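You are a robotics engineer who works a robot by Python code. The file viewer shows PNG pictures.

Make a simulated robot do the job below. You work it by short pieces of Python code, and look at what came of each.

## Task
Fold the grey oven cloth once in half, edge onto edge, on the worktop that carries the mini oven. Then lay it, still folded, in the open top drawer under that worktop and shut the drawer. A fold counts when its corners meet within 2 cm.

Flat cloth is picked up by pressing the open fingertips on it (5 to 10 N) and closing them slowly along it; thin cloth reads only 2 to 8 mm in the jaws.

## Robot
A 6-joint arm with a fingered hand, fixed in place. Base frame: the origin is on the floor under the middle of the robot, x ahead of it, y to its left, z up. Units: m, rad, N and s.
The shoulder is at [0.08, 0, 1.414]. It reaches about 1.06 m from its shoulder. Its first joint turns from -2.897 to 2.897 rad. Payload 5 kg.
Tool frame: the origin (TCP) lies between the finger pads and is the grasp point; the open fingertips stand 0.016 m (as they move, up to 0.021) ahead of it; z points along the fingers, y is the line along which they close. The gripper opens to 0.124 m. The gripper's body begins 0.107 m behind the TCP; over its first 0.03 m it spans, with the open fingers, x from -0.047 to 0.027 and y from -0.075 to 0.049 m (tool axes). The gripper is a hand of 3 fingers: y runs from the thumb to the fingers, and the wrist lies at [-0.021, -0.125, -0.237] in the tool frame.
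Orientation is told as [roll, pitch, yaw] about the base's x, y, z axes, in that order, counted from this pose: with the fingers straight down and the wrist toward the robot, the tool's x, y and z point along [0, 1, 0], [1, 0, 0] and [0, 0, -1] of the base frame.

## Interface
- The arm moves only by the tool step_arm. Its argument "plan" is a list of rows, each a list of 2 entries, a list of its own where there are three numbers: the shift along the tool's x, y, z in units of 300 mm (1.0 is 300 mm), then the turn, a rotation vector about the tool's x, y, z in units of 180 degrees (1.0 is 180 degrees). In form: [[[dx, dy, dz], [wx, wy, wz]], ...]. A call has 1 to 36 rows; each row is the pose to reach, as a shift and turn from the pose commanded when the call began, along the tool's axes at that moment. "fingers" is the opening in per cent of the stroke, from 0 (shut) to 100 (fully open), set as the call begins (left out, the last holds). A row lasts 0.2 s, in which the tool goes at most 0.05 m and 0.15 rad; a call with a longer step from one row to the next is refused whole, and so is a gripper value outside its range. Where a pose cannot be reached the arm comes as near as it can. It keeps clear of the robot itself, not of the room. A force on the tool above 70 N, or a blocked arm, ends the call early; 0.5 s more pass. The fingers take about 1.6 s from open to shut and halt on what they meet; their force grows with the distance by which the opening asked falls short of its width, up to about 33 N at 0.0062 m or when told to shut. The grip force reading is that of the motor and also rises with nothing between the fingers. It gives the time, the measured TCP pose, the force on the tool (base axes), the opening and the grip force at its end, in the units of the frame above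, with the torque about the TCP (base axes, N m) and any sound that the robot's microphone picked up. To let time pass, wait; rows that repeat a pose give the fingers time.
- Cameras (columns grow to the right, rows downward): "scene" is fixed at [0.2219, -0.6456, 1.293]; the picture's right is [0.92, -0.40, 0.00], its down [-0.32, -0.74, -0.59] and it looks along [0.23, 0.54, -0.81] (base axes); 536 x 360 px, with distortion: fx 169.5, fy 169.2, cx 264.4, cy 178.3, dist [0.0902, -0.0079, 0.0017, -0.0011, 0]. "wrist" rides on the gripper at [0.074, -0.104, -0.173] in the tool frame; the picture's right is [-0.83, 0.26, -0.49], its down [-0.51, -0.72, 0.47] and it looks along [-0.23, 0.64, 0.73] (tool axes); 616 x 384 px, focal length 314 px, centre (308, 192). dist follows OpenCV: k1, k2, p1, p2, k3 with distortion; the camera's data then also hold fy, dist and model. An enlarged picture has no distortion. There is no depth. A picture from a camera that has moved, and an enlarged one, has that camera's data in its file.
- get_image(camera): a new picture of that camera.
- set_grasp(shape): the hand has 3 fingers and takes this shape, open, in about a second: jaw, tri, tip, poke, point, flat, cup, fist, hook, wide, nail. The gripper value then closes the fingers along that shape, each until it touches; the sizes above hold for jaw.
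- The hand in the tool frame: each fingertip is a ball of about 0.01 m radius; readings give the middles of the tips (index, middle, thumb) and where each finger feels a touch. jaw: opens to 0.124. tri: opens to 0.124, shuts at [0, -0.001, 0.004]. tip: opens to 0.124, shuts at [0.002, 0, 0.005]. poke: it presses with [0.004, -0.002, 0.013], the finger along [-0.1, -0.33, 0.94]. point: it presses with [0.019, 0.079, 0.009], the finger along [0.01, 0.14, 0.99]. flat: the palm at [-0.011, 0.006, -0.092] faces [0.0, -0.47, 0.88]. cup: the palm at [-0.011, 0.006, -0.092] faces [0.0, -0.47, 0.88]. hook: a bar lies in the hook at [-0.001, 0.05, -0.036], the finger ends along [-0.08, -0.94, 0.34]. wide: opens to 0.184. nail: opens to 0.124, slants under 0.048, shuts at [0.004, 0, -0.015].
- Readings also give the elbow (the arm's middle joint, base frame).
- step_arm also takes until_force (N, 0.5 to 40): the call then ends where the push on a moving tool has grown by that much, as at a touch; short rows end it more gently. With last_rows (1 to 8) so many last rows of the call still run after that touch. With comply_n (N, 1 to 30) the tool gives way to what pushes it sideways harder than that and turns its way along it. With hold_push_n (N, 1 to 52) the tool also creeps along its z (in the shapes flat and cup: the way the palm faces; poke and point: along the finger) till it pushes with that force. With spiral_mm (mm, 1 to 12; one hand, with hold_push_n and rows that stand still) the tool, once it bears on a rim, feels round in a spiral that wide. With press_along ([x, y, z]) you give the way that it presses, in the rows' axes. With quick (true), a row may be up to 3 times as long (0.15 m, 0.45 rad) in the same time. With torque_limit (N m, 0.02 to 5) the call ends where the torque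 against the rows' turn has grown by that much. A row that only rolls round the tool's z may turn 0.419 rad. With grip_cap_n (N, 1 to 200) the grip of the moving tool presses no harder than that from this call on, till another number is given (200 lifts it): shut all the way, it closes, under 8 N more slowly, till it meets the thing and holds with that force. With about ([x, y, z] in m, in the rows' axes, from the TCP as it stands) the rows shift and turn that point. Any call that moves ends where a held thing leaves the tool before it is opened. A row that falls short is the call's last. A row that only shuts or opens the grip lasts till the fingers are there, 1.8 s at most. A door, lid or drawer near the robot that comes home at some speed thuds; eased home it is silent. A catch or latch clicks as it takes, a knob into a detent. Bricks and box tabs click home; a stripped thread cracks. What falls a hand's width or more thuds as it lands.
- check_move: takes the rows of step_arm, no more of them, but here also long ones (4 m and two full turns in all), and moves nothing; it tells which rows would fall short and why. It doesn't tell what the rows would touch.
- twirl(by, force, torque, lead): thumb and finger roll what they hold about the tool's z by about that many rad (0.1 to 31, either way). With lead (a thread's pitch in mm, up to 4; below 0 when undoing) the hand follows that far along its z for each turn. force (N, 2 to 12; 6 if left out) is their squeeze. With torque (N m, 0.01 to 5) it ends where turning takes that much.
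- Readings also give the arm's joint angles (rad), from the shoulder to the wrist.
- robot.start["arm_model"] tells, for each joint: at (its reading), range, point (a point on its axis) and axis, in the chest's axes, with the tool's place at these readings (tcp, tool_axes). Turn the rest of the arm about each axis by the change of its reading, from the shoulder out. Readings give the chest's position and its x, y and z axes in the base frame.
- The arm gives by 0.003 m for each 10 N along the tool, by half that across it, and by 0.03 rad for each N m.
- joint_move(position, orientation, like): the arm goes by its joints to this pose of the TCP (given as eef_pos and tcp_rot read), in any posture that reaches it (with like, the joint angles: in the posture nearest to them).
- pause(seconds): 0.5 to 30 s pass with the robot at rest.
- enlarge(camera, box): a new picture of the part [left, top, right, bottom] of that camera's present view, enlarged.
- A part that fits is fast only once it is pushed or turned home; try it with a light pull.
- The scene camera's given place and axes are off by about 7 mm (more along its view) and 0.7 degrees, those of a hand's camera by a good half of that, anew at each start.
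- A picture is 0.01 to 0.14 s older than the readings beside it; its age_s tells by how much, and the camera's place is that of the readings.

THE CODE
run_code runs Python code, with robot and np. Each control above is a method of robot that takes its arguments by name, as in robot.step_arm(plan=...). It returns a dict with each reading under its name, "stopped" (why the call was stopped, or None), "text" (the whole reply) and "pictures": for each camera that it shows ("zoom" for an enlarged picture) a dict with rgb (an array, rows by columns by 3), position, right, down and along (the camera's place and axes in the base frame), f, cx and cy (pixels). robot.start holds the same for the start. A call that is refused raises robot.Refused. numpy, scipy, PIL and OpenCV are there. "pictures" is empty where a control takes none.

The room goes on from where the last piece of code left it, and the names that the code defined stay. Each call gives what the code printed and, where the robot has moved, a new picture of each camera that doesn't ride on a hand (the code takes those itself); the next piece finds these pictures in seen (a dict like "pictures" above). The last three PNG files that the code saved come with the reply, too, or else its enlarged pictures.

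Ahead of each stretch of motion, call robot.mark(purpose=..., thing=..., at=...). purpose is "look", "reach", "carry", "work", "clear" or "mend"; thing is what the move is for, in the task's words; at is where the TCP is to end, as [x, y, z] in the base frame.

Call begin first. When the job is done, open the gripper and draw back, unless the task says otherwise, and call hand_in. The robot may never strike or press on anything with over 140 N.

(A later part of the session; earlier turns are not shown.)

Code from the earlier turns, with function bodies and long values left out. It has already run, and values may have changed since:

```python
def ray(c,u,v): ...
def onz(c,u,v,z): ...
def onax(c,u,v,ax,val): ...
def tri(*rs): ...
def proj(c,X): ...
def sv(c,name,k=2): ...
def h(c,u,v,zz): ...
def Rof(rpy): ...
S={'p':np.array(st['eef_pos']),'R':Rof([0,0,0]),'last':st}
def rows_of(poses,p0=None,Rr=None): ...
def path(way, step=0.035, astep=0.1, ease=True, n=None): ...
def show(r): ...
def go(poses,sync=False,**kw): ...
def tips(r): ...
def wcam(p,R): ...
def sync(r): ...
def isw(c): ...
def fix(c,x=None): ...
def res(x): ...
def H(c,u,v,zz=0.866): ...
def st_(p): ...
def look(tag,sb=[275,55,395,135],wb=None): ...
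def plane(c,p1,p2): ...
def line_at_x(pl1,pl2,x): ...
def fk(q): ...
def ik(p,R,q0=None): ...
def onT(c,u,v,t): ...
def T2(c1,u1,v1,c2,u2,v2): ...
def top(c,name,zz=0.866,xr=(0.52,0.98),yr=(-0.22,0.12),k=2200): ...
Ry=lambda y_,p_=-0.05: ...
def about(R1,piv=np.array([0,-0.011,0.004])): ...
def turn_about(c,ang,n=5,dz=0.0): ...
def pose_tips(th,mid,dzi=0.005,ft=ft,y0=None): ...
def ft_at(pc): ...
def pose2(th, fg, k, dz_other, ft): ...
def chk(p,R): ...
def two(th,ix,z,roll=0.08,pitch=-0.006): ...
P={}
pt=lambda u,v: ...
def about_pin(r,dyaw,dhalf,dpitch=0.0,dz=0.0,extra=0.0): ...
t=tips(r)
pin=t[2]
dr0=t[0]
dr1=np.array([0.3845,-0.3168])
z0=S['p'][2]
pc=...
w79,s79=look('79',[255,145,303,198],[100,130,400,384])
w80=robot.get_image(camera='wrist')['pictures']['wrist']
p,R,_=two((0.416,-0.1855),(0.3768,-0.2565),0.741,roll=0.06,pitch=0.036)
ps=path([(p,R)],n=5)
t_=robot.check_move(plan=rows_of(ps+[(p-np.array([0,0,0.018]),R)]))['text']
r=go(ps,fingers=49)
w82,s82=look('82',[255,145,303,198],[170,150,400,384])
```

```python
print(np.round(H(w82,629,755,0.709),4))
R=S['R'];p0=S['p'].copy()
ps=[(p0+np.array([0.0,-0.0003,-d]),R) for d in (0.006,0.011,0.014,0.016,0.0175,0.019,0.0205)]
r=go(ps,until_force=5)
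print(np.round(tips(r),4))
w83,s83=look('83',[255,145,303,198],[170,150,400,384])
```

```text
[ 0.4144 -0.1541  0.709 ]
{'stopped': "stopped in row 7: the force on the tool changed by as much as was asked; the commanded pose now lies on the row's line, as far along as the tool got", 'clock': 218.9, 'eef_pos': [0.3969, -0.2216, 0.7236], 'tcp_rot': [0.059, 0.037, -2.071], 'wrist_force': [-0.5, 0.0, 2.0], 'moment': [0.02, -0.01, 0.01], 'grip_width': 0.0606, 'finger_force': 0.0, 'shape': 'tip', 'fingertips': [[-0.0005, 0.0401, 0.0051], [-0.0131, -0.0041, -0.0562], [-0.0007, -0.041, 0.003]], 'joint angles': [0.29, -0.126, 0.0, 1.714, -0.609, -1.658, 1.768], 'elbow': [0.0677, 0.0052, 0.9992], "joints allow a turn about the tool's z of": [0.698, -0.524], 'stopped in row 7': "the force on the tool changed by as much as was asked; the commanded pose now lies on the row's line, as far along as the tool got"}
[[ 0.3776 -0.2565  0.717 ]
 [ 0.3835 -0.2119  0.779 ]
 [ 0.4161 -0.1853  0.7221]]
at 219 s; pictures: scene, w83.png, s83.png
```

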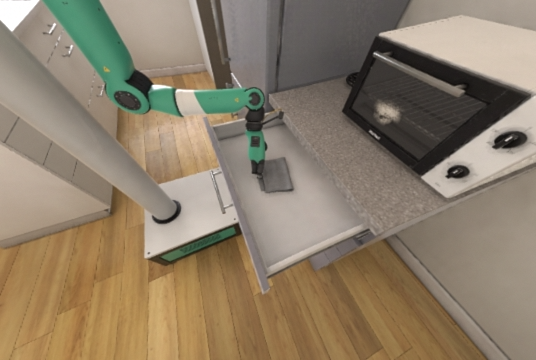

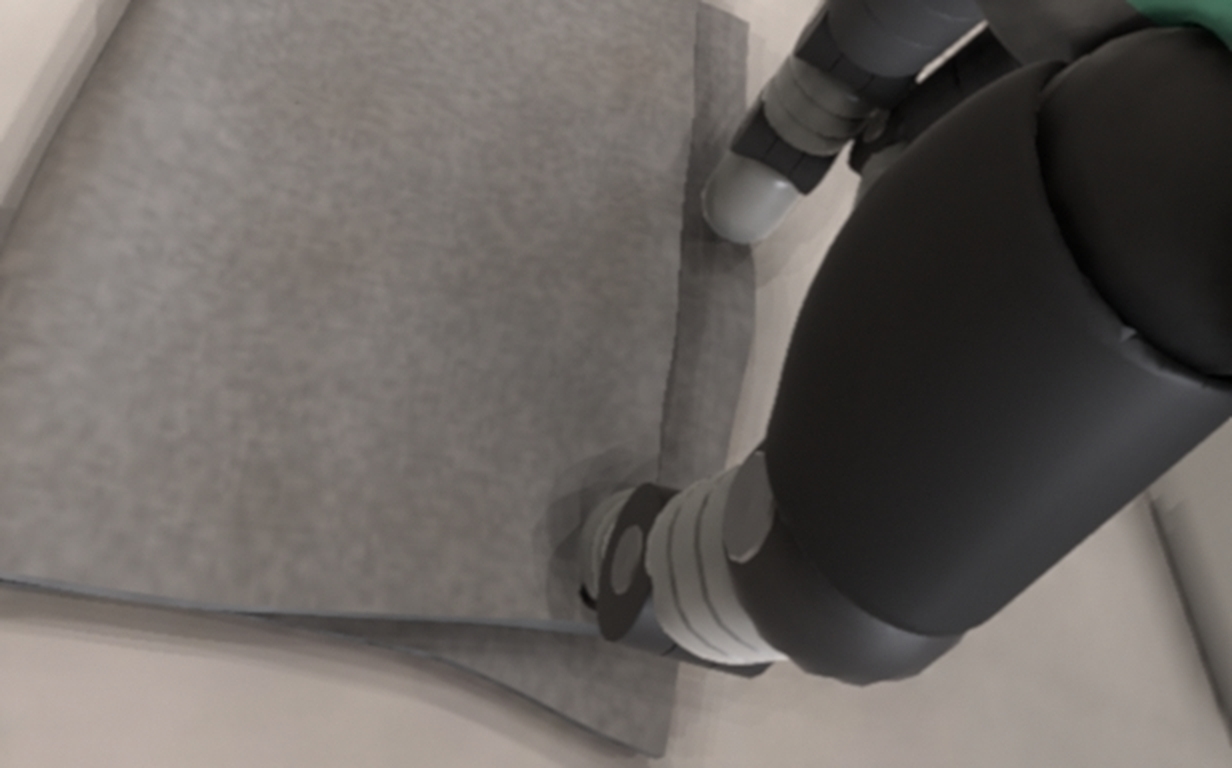

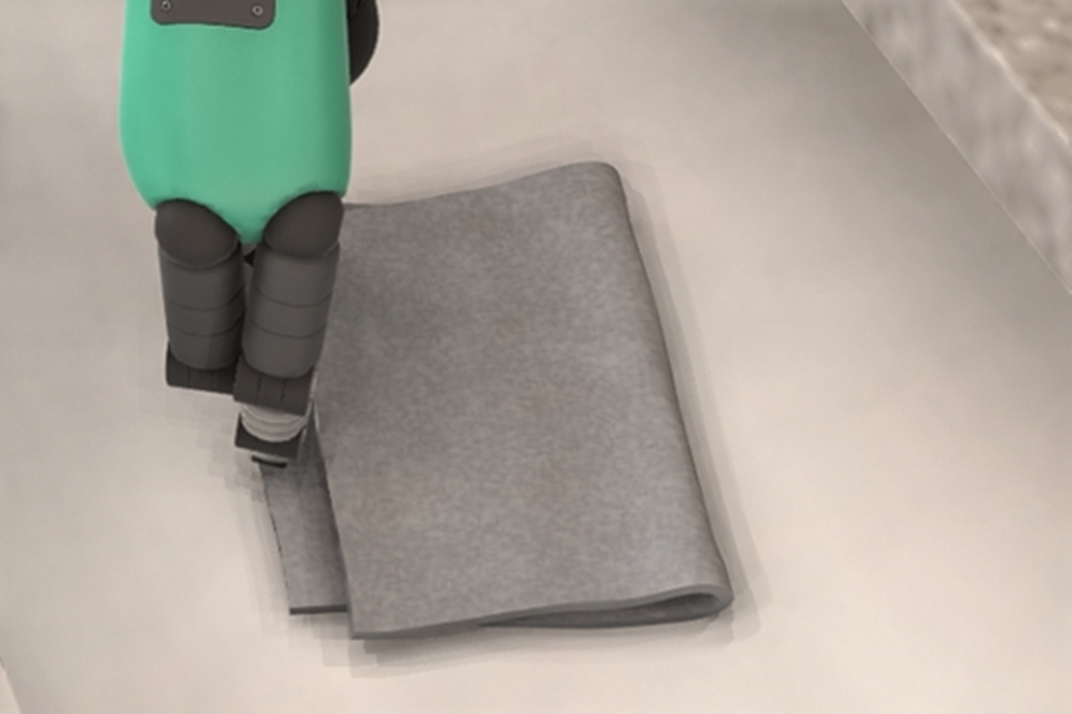

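```python
e=np.array(r['tcp_rot']);p=S['p']+np.array([0,0,-0.0005])
r=go([(p,Rof(e+np.array([0,0.010,0])))],sync=True)
print(np.round(tips(r),4))
```

```text
{'stopped': None, 'clock': 219.2, 'eef_pos': [0.3964, -0.2214, 0.7236], 'tcp_rot': [0.062, 0.044, -2.077], 'wrist_force': [0.4, -0.4, 2.3], 'moment': [-0.04, 0.01, 0.04], 'grip_width': 0.061, 'finger_force': 0.1, 'shape': 'tip', 'fingertips': [[-0.0005, 0.0401, 0.0051], [-0.0131, -0.0041, -0.0562], [-0.0002, -0.0421, 0.0044]], 'joint angles': [0.295, -0.126, 0.0, 1.717, -0.602, -1.66, 1.77], 'elbow': [0.0677, 0.0052, 0.9992], "joints allow a turn about the tool's z of": [0.698, -0.524]}
[[ 0.3769 -0.2562  0.7167]
 [ 0.3827 -0.2119  0.779 ]
 [ 0.417  -0.1845  0.7211]]
at 219 s; pictures: scene
```

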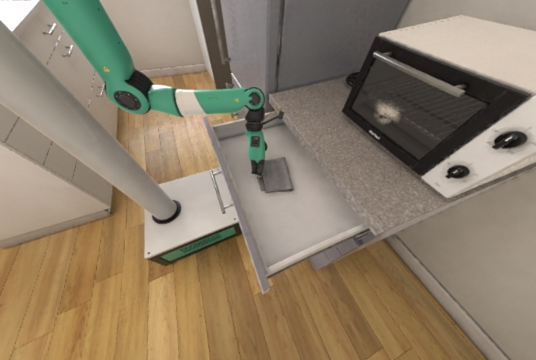

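```python
t=tips(r);pin=t[0];dr0=t[2];dr1=dr0[:2]+np.array([0.0030,0.0168]);z0=S['p'][2]
ps=[]
for u,pt_,dz in ((0.75,0.037,-0.0006),(1,0.035,-0.0007),(1,0.035,-0.0007)):
    p,R,pc=two(dr0[:2]+(dr1-dr0[:2])*u,pin[:2],z0+dz,roll=0.062,pitch=pt_)
    p[:2]-=(R@np.array([-0.0003,-0.001,0.0048]))[:2]
    ps.append((p,R))
print(ps[0][0]-S['p'],ps[1][0],pc)
ps+=[(ps[-1][0]+np.array([0,0,0.02]),ps[-1][1]),(np.array([0.394,-0.212,0.78]),Rof([0.04,0.02,-1.95])),(np.array([0.39,-0.205,0.82]),Rof([0.02,0.0,-1.85])),(np.array([0.387,-0.2,0.855]),Rof([0.0,0,-1.75]))]
t_=robot.check_move(plan=rows_of(ps))['text'];print(t_)
assert t_.startswith('every')
robot.mark(purpose='mend',thing='grey oven cloth',at=ps[-1][0].tolist())
r=go(ps,fingers=63,hold_push_n=4.5)
print(np.round(tips(r),4))
w84,s84=look('84',[253,147,303,198],[120,110,370,330])
```

```text
[ 0.0011  0.0063 -0.0006] [ 0.3979 -0.213   0.7229] 63.62416097714243
every row is in reach
fingertips at the last pose, as now bent (base frame): [[0.38, -0.239, 0.849], [0.375, -0.194, 0.91], [0.394, -0.158, 0.85]]
{'stopped': None, 'clock': 221.2, 'eef_pos': [0.3872, -0.1993, 0.8431], 'tcp_rot': [-0.005, 0.004, -1.745], 'wrist_force': [-0.2, -0.4, -0.5], 'moment': [0.04, -0.01, -0.02], 'grip_width': 0.0793, 'finger_force': 0.0, 'shape': 'tip', 'fingertips': [[0.0, 0.0472, 0.0054], [-0.0131, -0.0041, -0.0562], [-0.0007, -0.0499, 0.0041]], 'joint angles': [0.236, -0.199, 0.0, 2.101, -0.663, -1.803, 1.316], 'elbow': [0.0392, 0.0117, 1.0012], "joints allow a turn about the tool's z of": [0.175, -0.349]}
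[[ 0.379  -0.2458  0.8375]
 [ 0.3752 -0.1933  0.8994]
 [ 0.3951 -0.15    0.8392]]
at 221 s; pictures: scene, w84.png, s84.png
```

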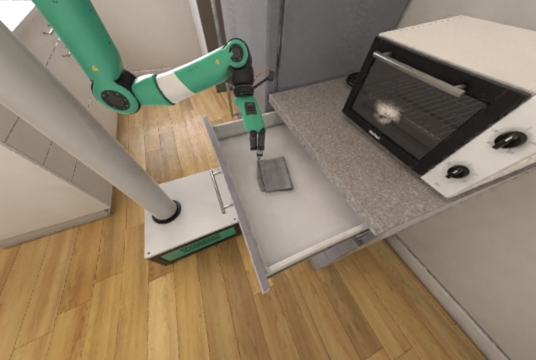

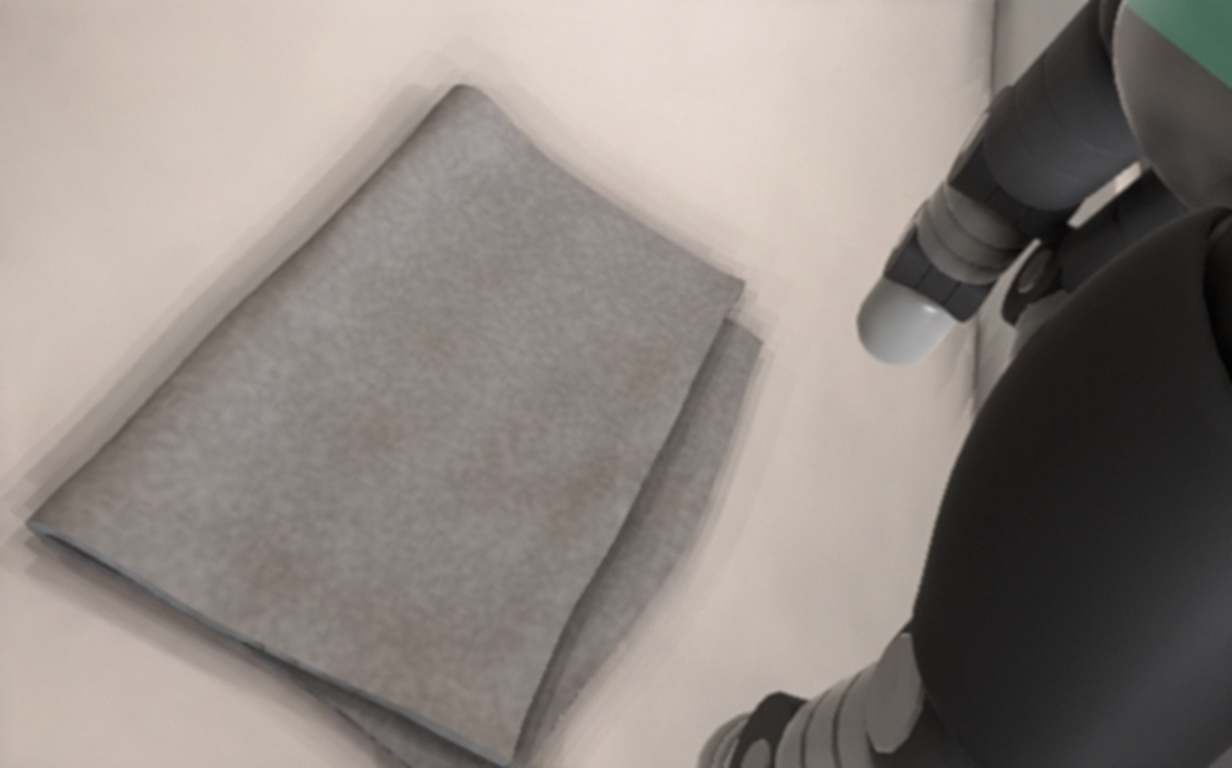

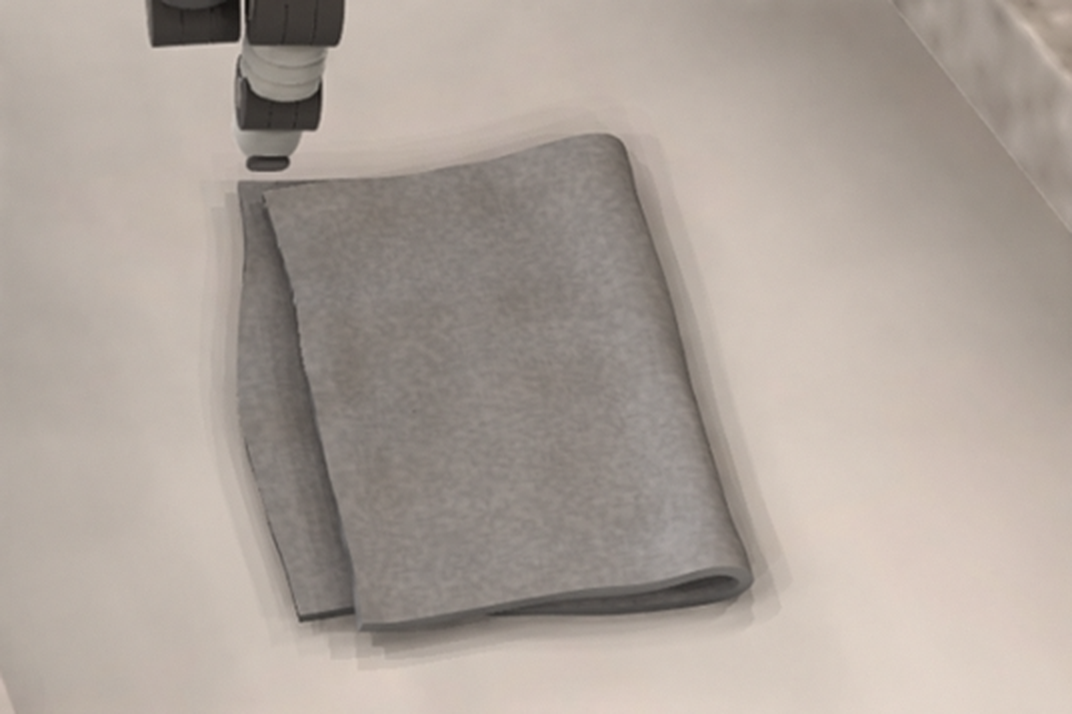

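```python
w85,s85=look('85',[253,147,303,198],[170,180,300,370])
top(w85,'t85.png',0.709,(0.34,0.56),(-0.38,-0.12),4000);
for nm,(a,b,c,d) in dict(B=(763,343,300,616),C=(745,280,361,624),D=(514,758,263,192)).items():
    P[nm],e=T2(w84,a,b,s84,c,d);print(nm,np.round(P[nm],4),e)
print(P['C']-P['B']); print(H(s84,238,182,0.7075))
```

```text
B [ 0.3597 -0.3166  0.7069] 0.0033
C [ 0.3737 -0.3315  0.7164] 0.0041
D [ 0.408  -0.1661  0.7159] 0.0033
[ 0.0139 -0.0149  0.0095]
[ 0.4017 -0.1499  0.7075]
at 221 s; pictures: w85.png, s85.png, t85.png
```

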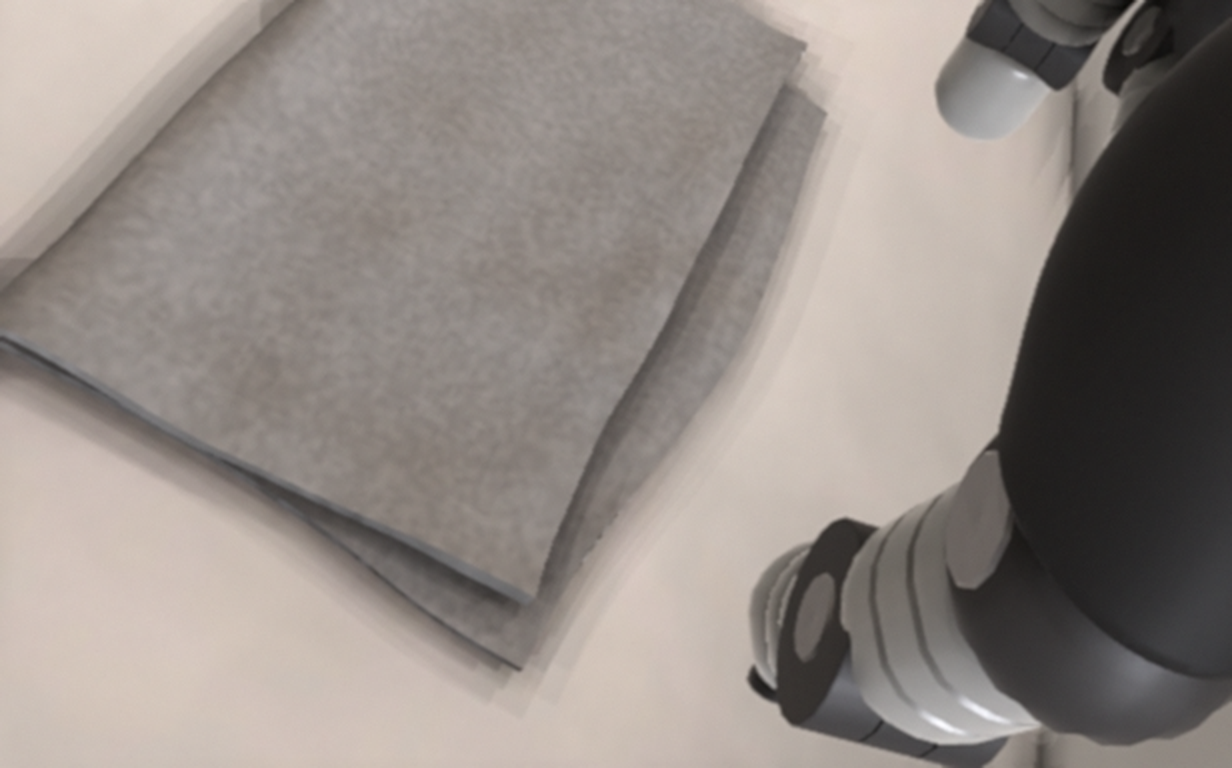

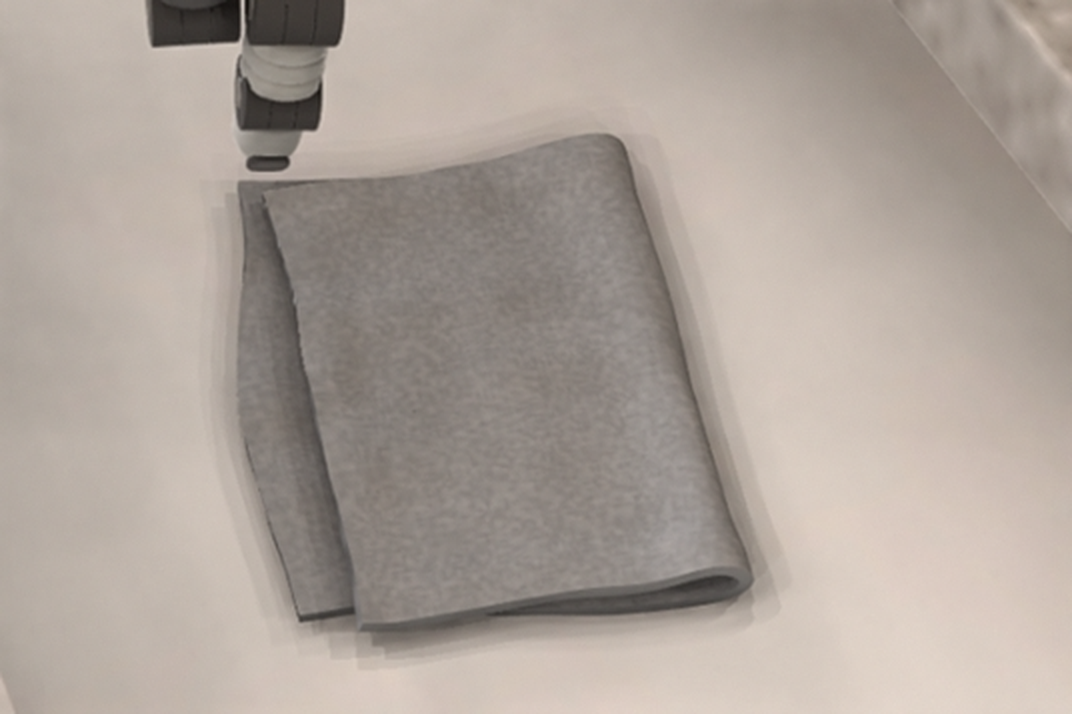

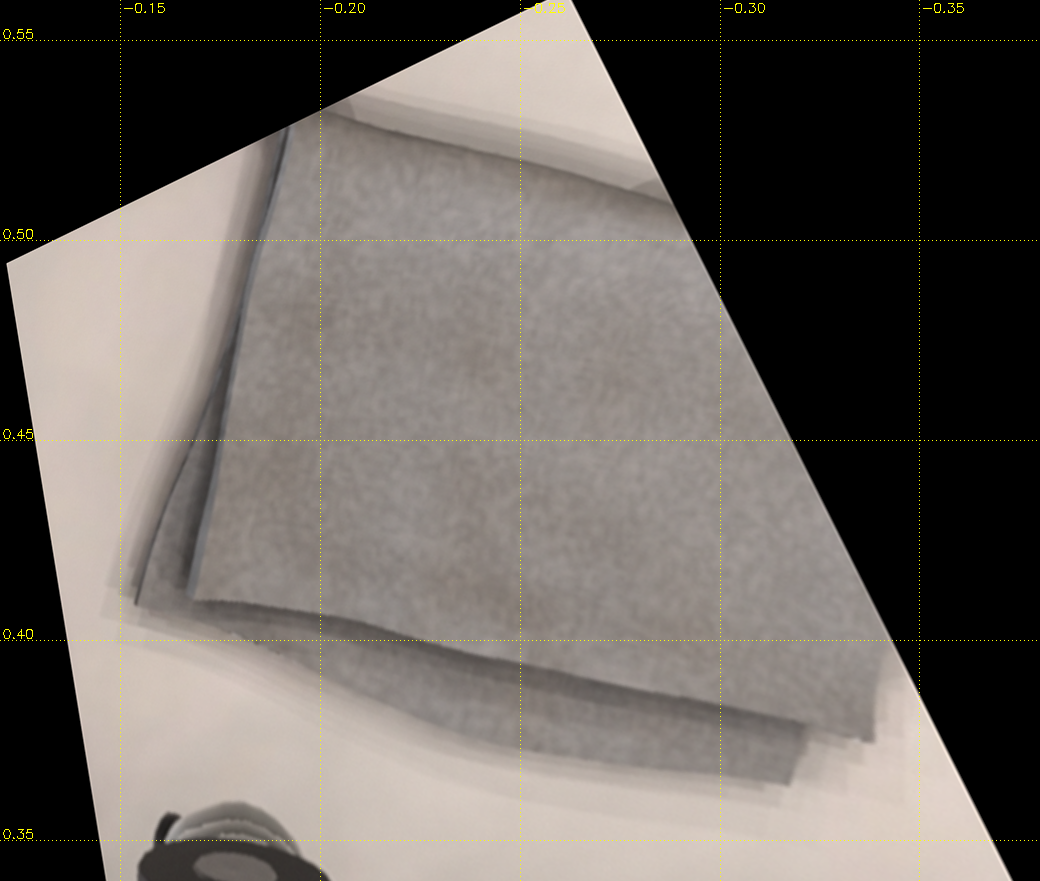

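```python
p,R,_=two((0.4145,-0.1814),(0.372,-0.274),0.741,roll=0.05,pitch=0.027)
p[:2]-=(R@np.array([0.0002,-0.0005,0.0045]))[:2]+0.0005
ps=path([(p,R)],n=6)
t_=robot.check_move(plan=rows_of(ps+[(p-np.array([0,0,0.018]),R)]))['text'];print(p,len(ps),t_,fk(ik(p,R)[0])[2][3])
assert t_.startswith('every')
robot.mark(purpose='mend',thing='grey oven cloth',at=[float(p[0]),float(p[1]),0.724])
r=go(ps,fingers=66)
print(np.round(tips(r),4))
R=S['R'];p0=S['p'].copy()
t=tips(r);err=(np.array([0.4145,-0.1814])+np.array([0.372,-0.274]))/2-(t[0,:2]+t[2,:2])/2;print(err)
err=np.clip(err,-0.002,0.002)
ps=[(p0+np.r_[err,-d],R) for d in (0.006,0.011,0.014,0.016,0.0175,0.019,0.0205)]
r=go(ps,until_force=6)
print(np.round(tips(r),4))
w86,s86=look('86',[255,145,303,198],[170,150,400,384])
```

```text
[ 0.3921 -0.2286  0.741 ] 6 every row is in reach
fingertips at the last pose, as now bent (base frame): [[0.373, -0.273, 0.717], [0.379, -0.22, 0.779], [0.414, -0.184, 0.721]] [0.0592 0.0057 0.9973]
{'stopped': None, 'clock': 222.8, 'eef_pos': [0.3939, -0.2281, 0.7408], 'tcp_rot': [0.051, 0.03, -2.001], 'wrist_force': [-0.4, 0.4, 0.5], 'moment': [0.02, 0.02, 0.01], 'grip_width': 0.0833, 'finger_force': 0.1, 'shape': 'tip', 'fingertips': [[-0.0003, 0.0496, 0.005], [-0.0131, -0.0041, -0.0562], [0.0, -0.052, 0.004]], 'joint angles': [0.311, -0.145, 0.0, 1.778, -0.62, -1.651, 1.665], 'elbow': [0.0621, 0.0067, 0.9979], "joints allow a turn about the tool's z of": [0.698, -0.524]}
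[[ 0.3732 -0.273   0.7343]
 [ 0.3804 -0.2192  0.7964]
 [ 0.4158 -0.1808  0.7384]]
[-0.0013 -0.0008]
{'stopped': None, 'clock': 224.5, 'eef_pos': [0.3909, -0.2299, 0.7228], 'tcp_rot': [0.054, 0.027, -2.001], 'wrist_force': [0.4, 0.4, 5.7], 'moment': [-0.04, 0.02, -0.05], 'grip_width': 0.0831, 'finger_force': 0.1, 'shape': 'tip', 'fingertips': [[-0.0003, 0.0496, 0.005], [-0.0131, -0.0041, -0.0562], [0.0, -0.052, 0.004]], 'joint angles': [0.318, -0.145, 0.0, 1.73, -0.62, -1.606, 1.686], 'elbow': [0.0572, 0.0071, 0.9974], "joints allow a turn about the tool's z of": [0.873, -0.524]}
[[ 0.3703 -0.2748  0.7165]
 [ 0.3773 -0.2208  0.7783]
 [ 0.4128 -0.1826  0.7202]]
at 224 s; pictures: scene, w86.png, s86.png
```

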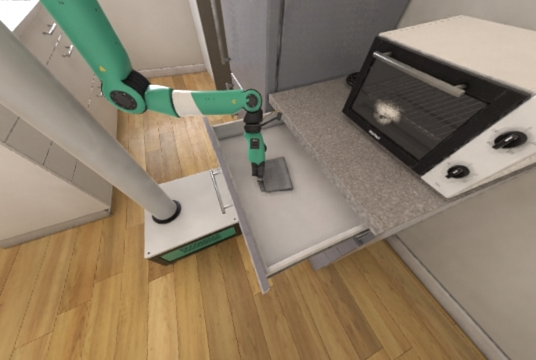

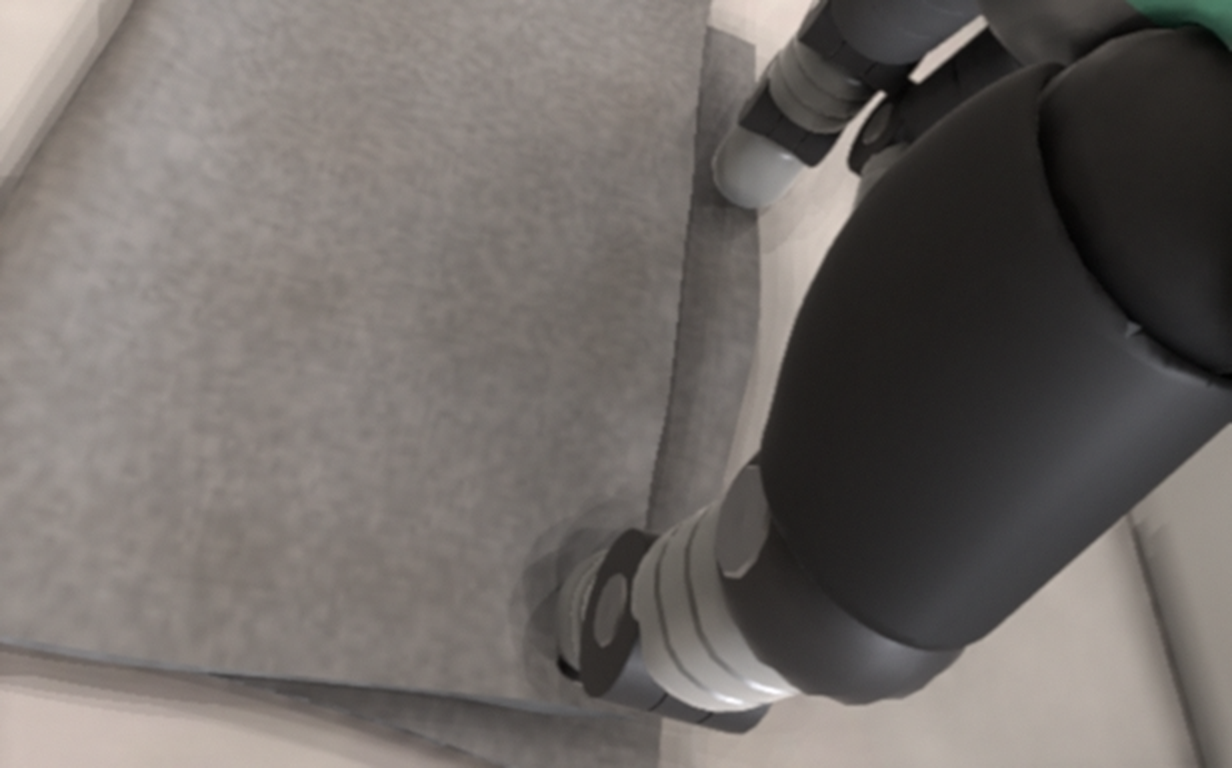

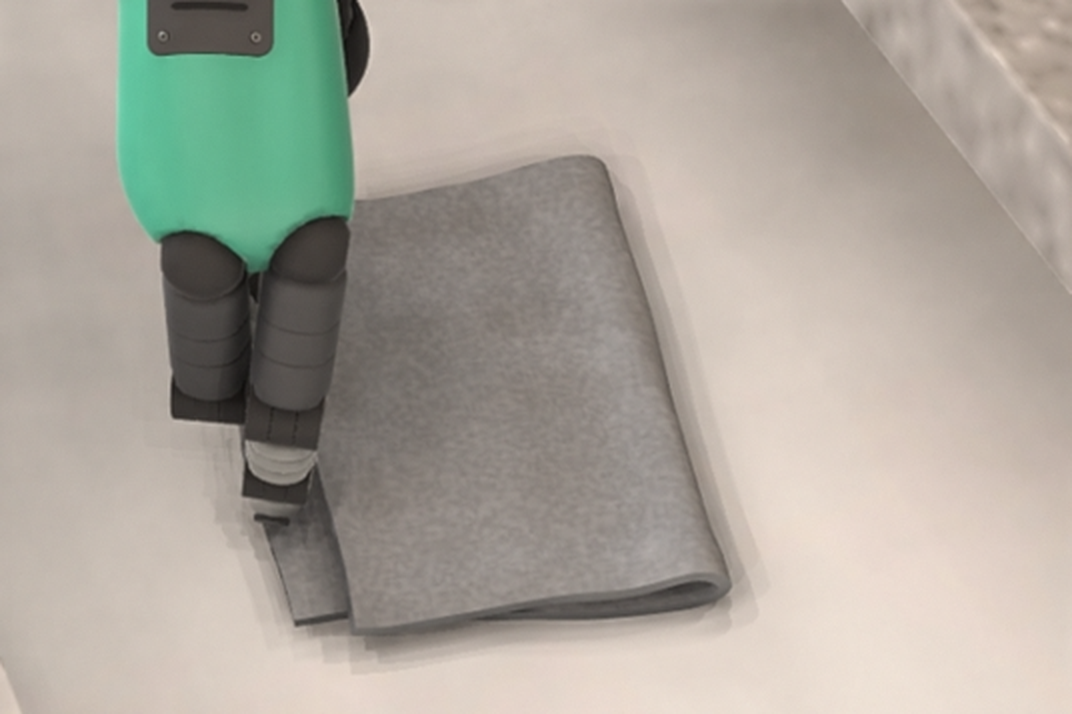

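```python
t=tips(r);pin=t[0];dr0=t[2];dr1=dr0[:2]+np.array([0.0022,0.0192]);z0=r['eef_pos'][2]
S['p']=np.array(r['eef_pos']);S['R']=Rof(r['tcp_rot'])
ps=[]
for u,pt_,dz in ((0.7,0.024,-0.0001),(1,0.0225,-0.0003),(1,0.0225,-0.0003),(1,0.0225,-0.0003)):
    p,R,pc=two(dr0[:2]+(dr1-dr0[:2])*u,pin[:2],z0+dz,roll=0.054,pitch=pt_)
    p[:2]-=(R@np.array([-0.0002,-0.001,0.0045]))[:2]
    ps.append((p,R))
print(ps[0][0]-S['p'],ps[1][0],pc)
ps+=[(ps[-1][0]+np.array([0,0,0.02]),ps[-1][1]),(np.array([0.39,-0.214,0.78]),Rof([0.04,0.015,-1.90])),(np.array([0.388,-0.207,0.82]),Rof([0.02,0.0,-1.82])),(np.array([0.385,-0.2,0.862]),Rof([0.0,0,-1.72]))]
t_=robot.check_move(plan=rows_of(ps))['text'];print(t_)
assert t_.startswith('every')
robot.mark(purpose='mend',thing='grey oven cloth',at=ps[-1][0].tolist())
r=go(ps,fingers=81,hold_push_n=5.5)
print(np.round(tips(r),4))
w87,s87=look('87',[253,147,303,198],[150,160,330,370])
```

```text
[ 0.0009  0.0069 -0.0001] [ 0.3922 -0.2201  0.7225] 82.55770858478935
every row is in reach
fingertips at the last pose, as now bent (base frame): [[0.378, -0.25, 0.855], [0.373, -0.194, 0.916], [0.393, -0.149, 0.856]]
{'stopped': None, 'clock': 226.6, 'eef_pos': [0.3857, -0.1999, 0.8458], 'tcp_rot': [0.001, -0.001, -1.719], 'wrist_force': [0.2, 1.1, 0.7], 'moment': [0.0, 0.04, 0.01], 'grip_width': 0.0979, 'finger_force': 0.0, 'shape': 'tip', 'fingertips': [[0.0001, 0.0584, 0.0052], [-0.0133, -0.004, -0.0569], [-0.0004, -0.0614, 0.0035]], 'joint angles': [0.236, -0.213, 0.0, 2.121, -0.661, -1.785, 1.297], 'elbow': [0.0345, 0.0098, 0.999], "joints allow a turn about the tool's z of": [0.349, -0.175]}
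[[ 0.3772 -0.2577  0.8407]
 [ 0.3731 -0.1939  0.9027]
 [ 0.3944 -0.1391  0.8422]]
at 227 s; pictures: scene, w87.png, s87.png
```

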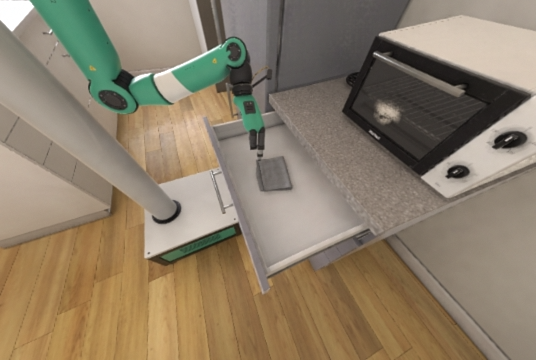

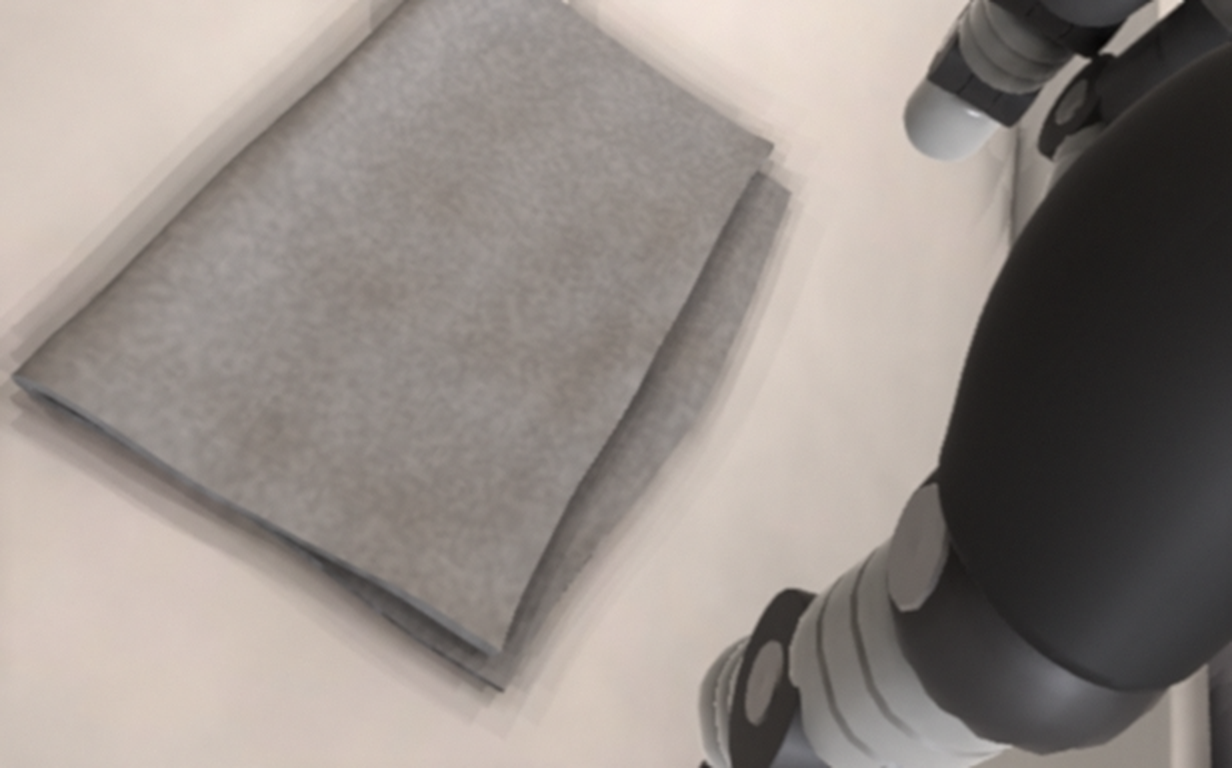

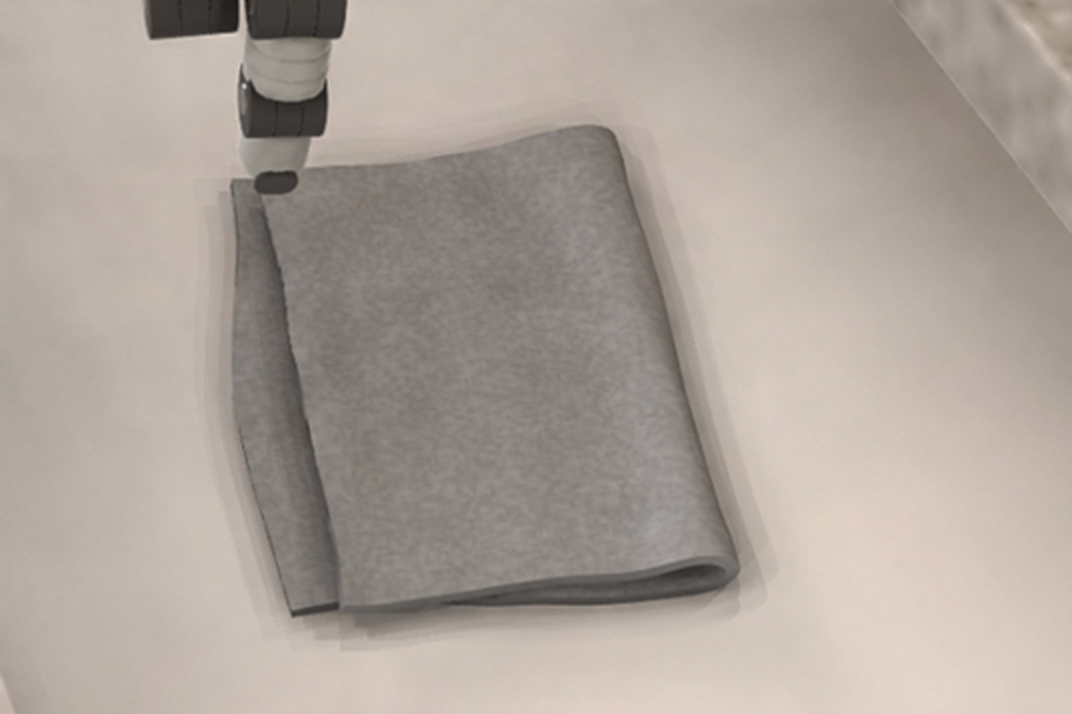

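```python
for nm,(a,b,c,d) in dict(B=(792,193,291,612),C=(774,145,341,604),A=(503,686,231,179)).items():
    P[nm],e=T2(w87,a,b,s87,c,d);print(nm,np.round(P[nm],4),e)
print(P['C']-P['B'],np.linalg.norm(P['C']-P['B']))
print('A',H(w87,503,686,0.709),'D',H(w87,501,648,0.718))
w88,s88=look('88',[260,182,276,195],[255,180,315,235])
```

```text
B [ 0.3578 -0.3147  0.7075] 0.0034
C [ 0.3706 -0.323   0.7167] 0.0038
A [ 0.4032 -0.1513  0.7088] 0.0042
[ 0.0128 -0.0084  0.0092] 0.01788174634552943
A [ 0.4071 -0.1531  0.709 ] D [ 0.4121 -0.1593  0.718 ]
at 227 s; pictures: w88.png, s88.png
```

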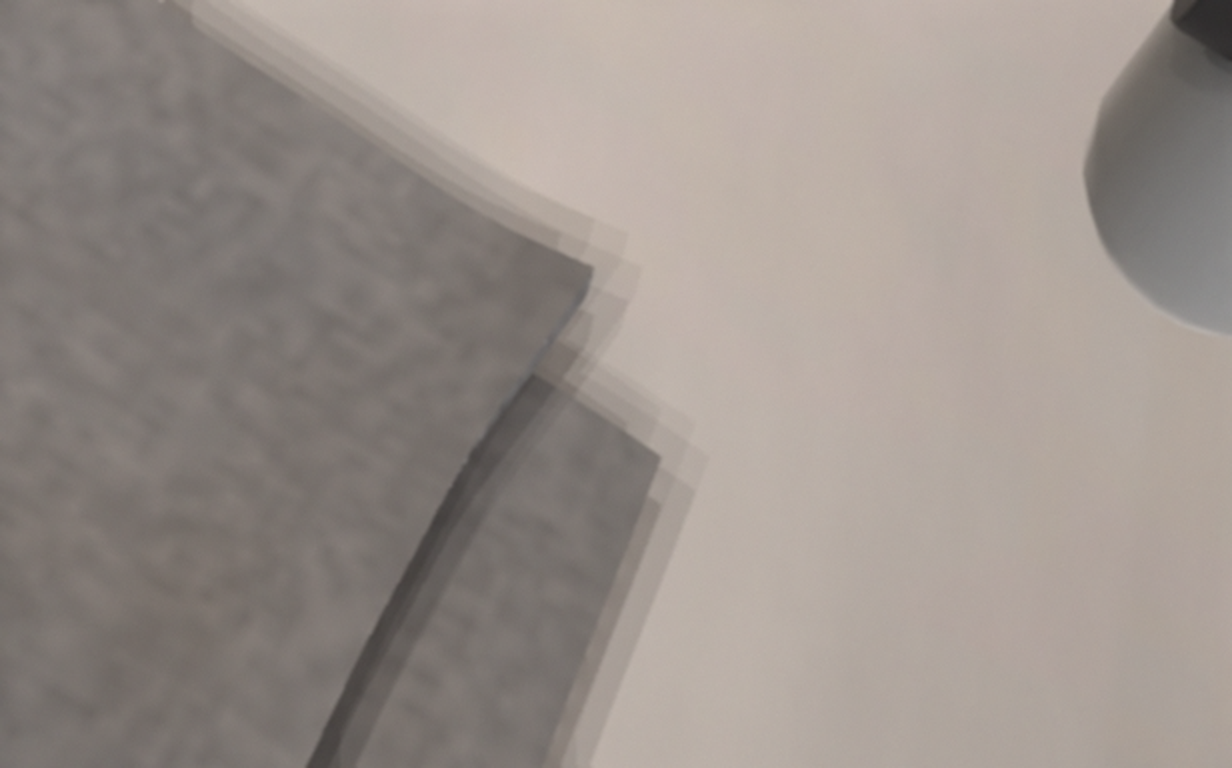

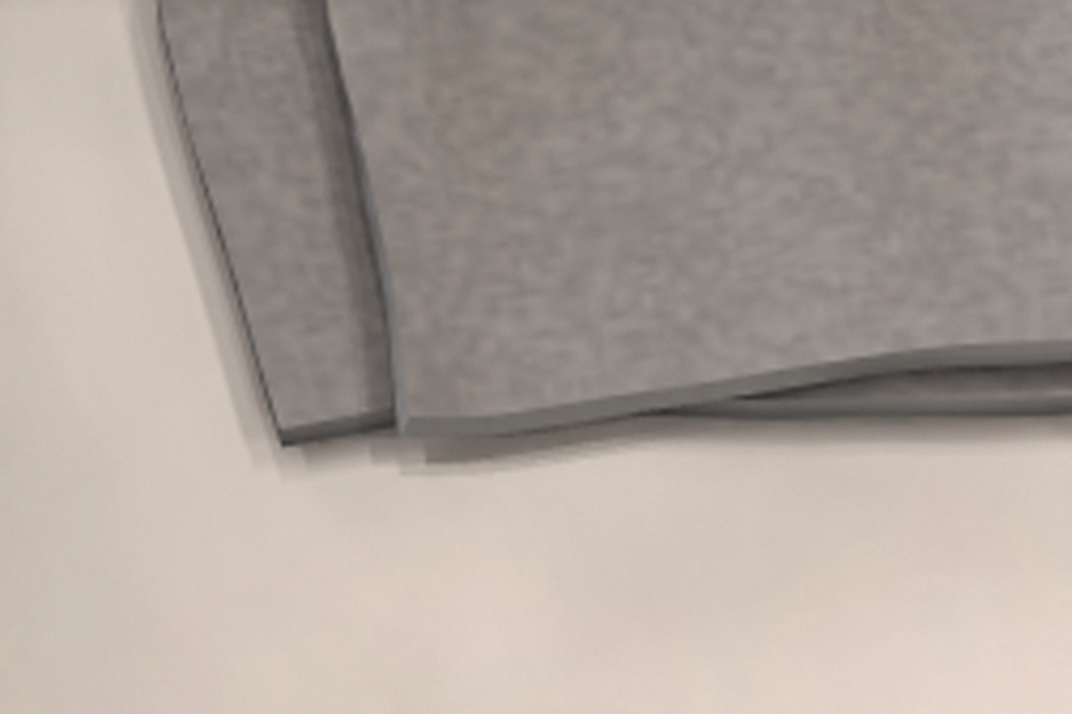

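```python
B=T2(w88,661,458,s88,281,431);C=T2(w88,595,267,s88,407,418)
print(B,C,C[0]-B[0],np.linalg.norm(C[0]-B[0]))
w89=robot.enlarge(camera='wrist',box=[140,170,330,370])['pictures']['zoom']
top(w89,'t89.png',0.709,(0.34,0.56),(-0.38,-0.12),4000);
```

```text
(array([ 0.3578, -0.3147,  0.7076]), 0.0032) (array([ 0.3707, -0.324 ,  0.7168]), 0.0035) [ 0.0129 -0.0093  0.0092] 0.018371541117727274
at 227 s; pictures: t89.png
```

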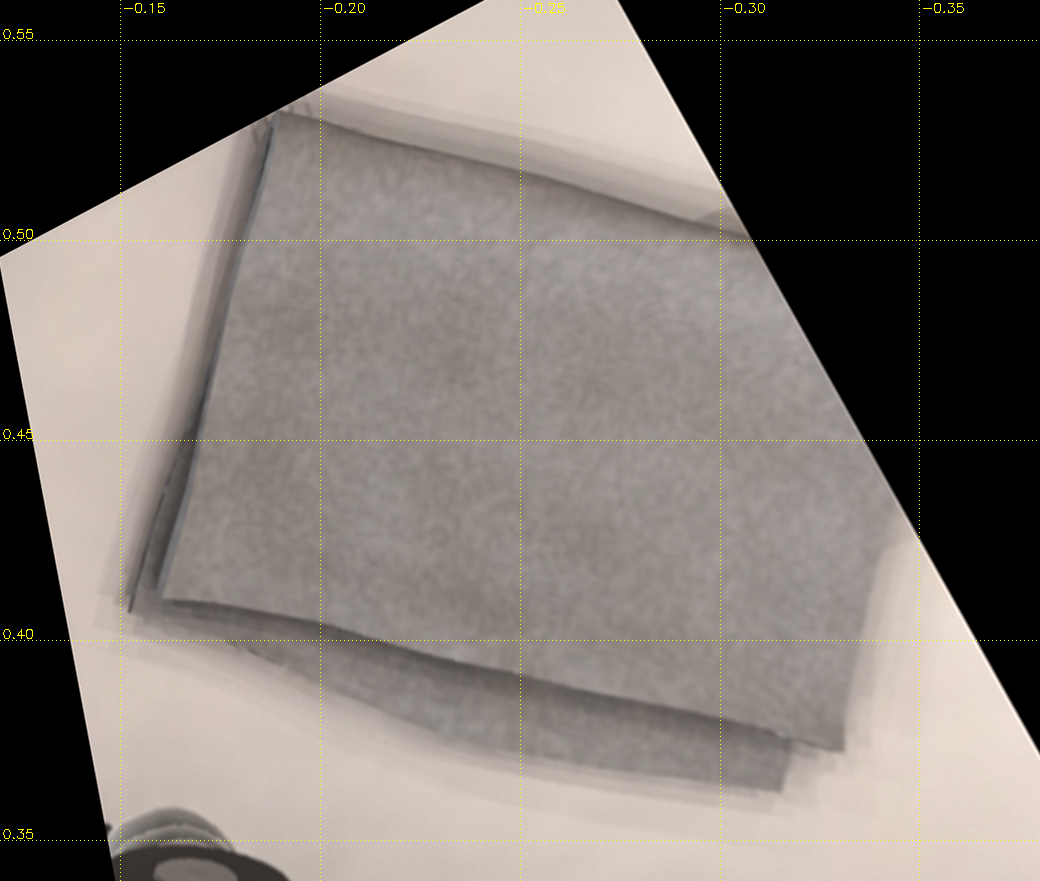

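```python
thT=np.array([0.4137,-0.176]);ixT=np.array([0.3705,-0.273])
p,R,_=two(thT,ixT,0.741,roll=0.05,pitch=0.026)
p[:2]-=(R@np.array([0.0002,-0.0008,0.0045]))[:2]
ps=path([(p,R)],n=6)
t_=robot.check_move(plan=rows_of(ps+[(p-np.array([0,0,0.018]),R)]))['text'];print(p,len(ps),t_)
assert t_.startswith('every')
robot.mark(purpose='mend',thing='grey oven cloth',at=[float(p[0]),float(p[1]),0.723])
r=go(ps,fingers=69)
print(np.round(tips(r),4))
R=S['R'];p0=S['p'].copy()
ps=[(p0+np.array([0,0,-d]),R) for d in (0.006,0.011,0.014,0.016,0.0175,0.019,0.0205)]
r=go(ps,until_force=6)
print(np.round(tips(r),4))
w90,s90=look('90',[255,145,303,198],[170,150,400,384])
```

```text
[ 0.3913 -0.2252  0.741 ] 6 every row is in reach
fingertips at the last pose, as now bent (base frame): [[0.367, -0.278, 0.717], [0.378, -0.216, 0.78], [0.416, -0.169, 0.722]]
{'stopped': None, 'clock': 228.2, 'eef_pos': [0.3899, -0.2247, 0.743], 'tcp_rot': [0.047, 0.032, -1.992], 'wrist_force': [0.2, 0.7, 0.1], 'moment': [-0.02, -0.02, 0.02], 'grip_width': 0.0873, 'finger_force': 0.2, 'shape': 'tip', 'fingertips': [[0.0002, 0.0523, 0.0051], [-0.0133, -0.004, -0.0569], [0.0003, -0.0531, 0.0025]], 'joint angles': [0.307, -0.155, 0.0, 1.792, -0.618, -1.651, 1.653], 'elbow': [0.0555, 0.0097, 0.9996], "joints allow a turn about the tool's z of": [0.698, -0.349]}
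[[ 0.369  -0.2724  0.7362]
 [ 0.3762 -0.2162  0.7993]
 [ 0.412  -0.1764  0.7422]]
{'stopped': "stopped in row 7: the force on the tool changed by as much as was asked; the commanded pose now lies on the row's line, as far along as the tool got", 'clock': 230.5, 'eef_pos': [0.3915, -0.2252, 0.7236], 'tcp_rot': [0.049, 0.032, -1.99], 'wrist_force': [-0.6, 0.5, 3.2], 'moment': [0.05, -0.02, 0.0], 'grip_width': 0.0871, 'finger_force': 0.0, 'shape': 'tip', 'fingertips': [[0.0002, 0.0523, 0.0051], [-0.0133, -0.004, -0.0569], [0.0002, -0.0544, 0.0042]], 'joint angles': [0.307, -0.15, 0.0, 1.737, -0.616, -1.609, 1.682], 'elbow': [0.0573, 0.0072, 0.9967], "joints allow a turn about the tool's z of": [0.698, -0.524], 'stopped in row 7': "the force on the tool changed by as much as was asked; the commanded pose now lies on the row's line, as far along as the tool got"}
[[ 0.3707 -0.273   0.7168]
 [ 0.3777 -0.2166  0.7799]
 [ 0.4141 -0.1756  0.7212]]
at 230 s; pictures: scene, w90.png, s90.png
```

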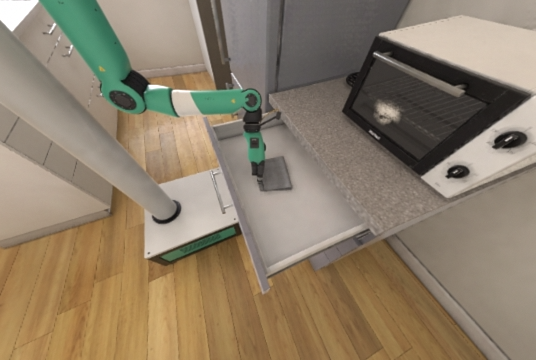

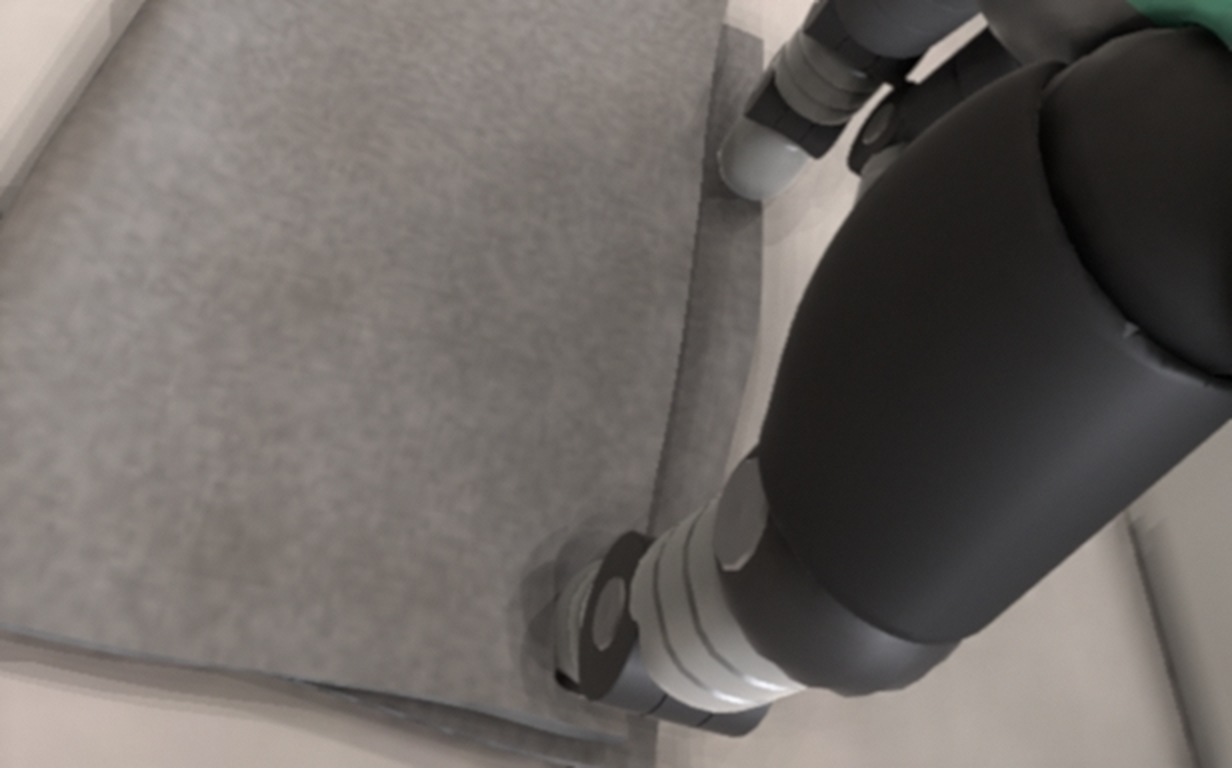

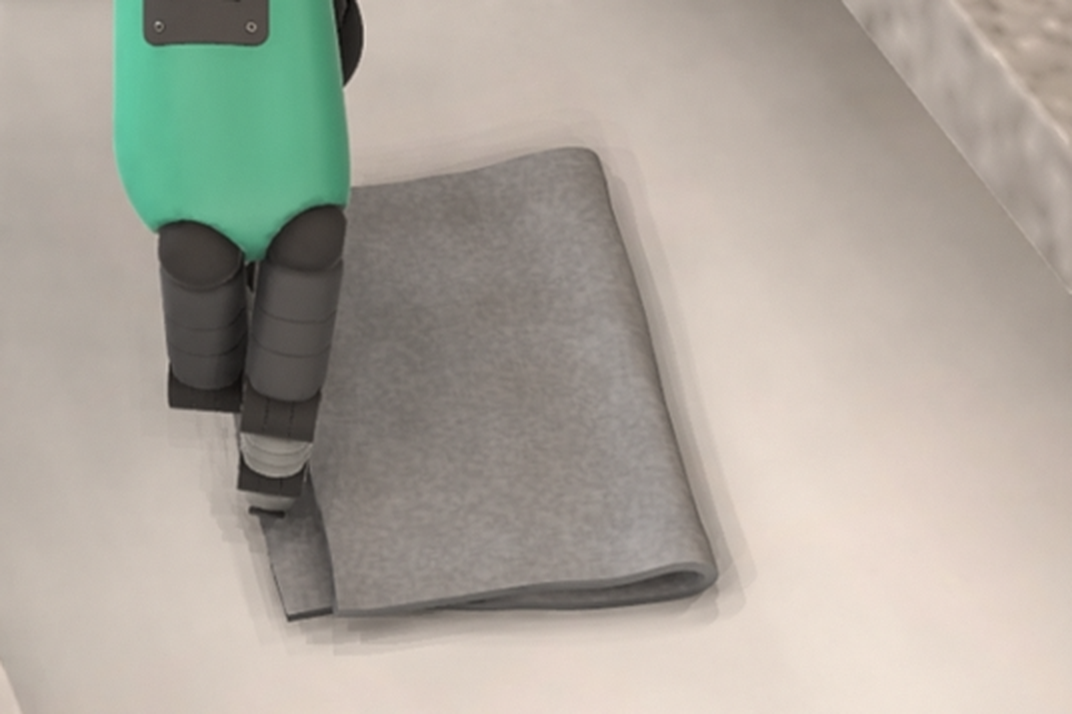

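```python
e=np.array(r['tcp_rot']);p=S['p']+np.array([0,0,-0.0004])
r=go([(p,Rof(e+np.array([0,0.011,0])))],sync=True)
print(np.round(tips(r),4))
```

```text
{'stopped': None, 'clock': 231.2, 'eef_pos': [0.3917, -0.2259, 0.7235], 'tcp_rot': [0.048, 0.036, -1.99], 'wrist_force': [0.7, 0.1, 4.7], 'moment': [-0.05, -0.02, -0.01], 'grip_width': 0.0651, 'finger_force': 5.3, 'shape': 'tip', 'fingertips': [[0.0009, 0.0396, 0.0044], [-0.0129, -0.0056, -0.0615], [0.0014, -0.0436, 0.0035]], 'joint angles': [0.312, -0.152, 0.0, 1.74, -0.611, -1.607, 1.679], 'elbow': [0.0573, 0.0072, 0.9967], "joints allow a turn about the tool's z of": [0.698, -0.524]}
[[ 0.3767 -0.2624  0.7177]
 [ 0.3786 -0.2163  0.7845]
 [ 0.4109 -0.1866  0.7216]]
at 231 s; pictures: scene
```

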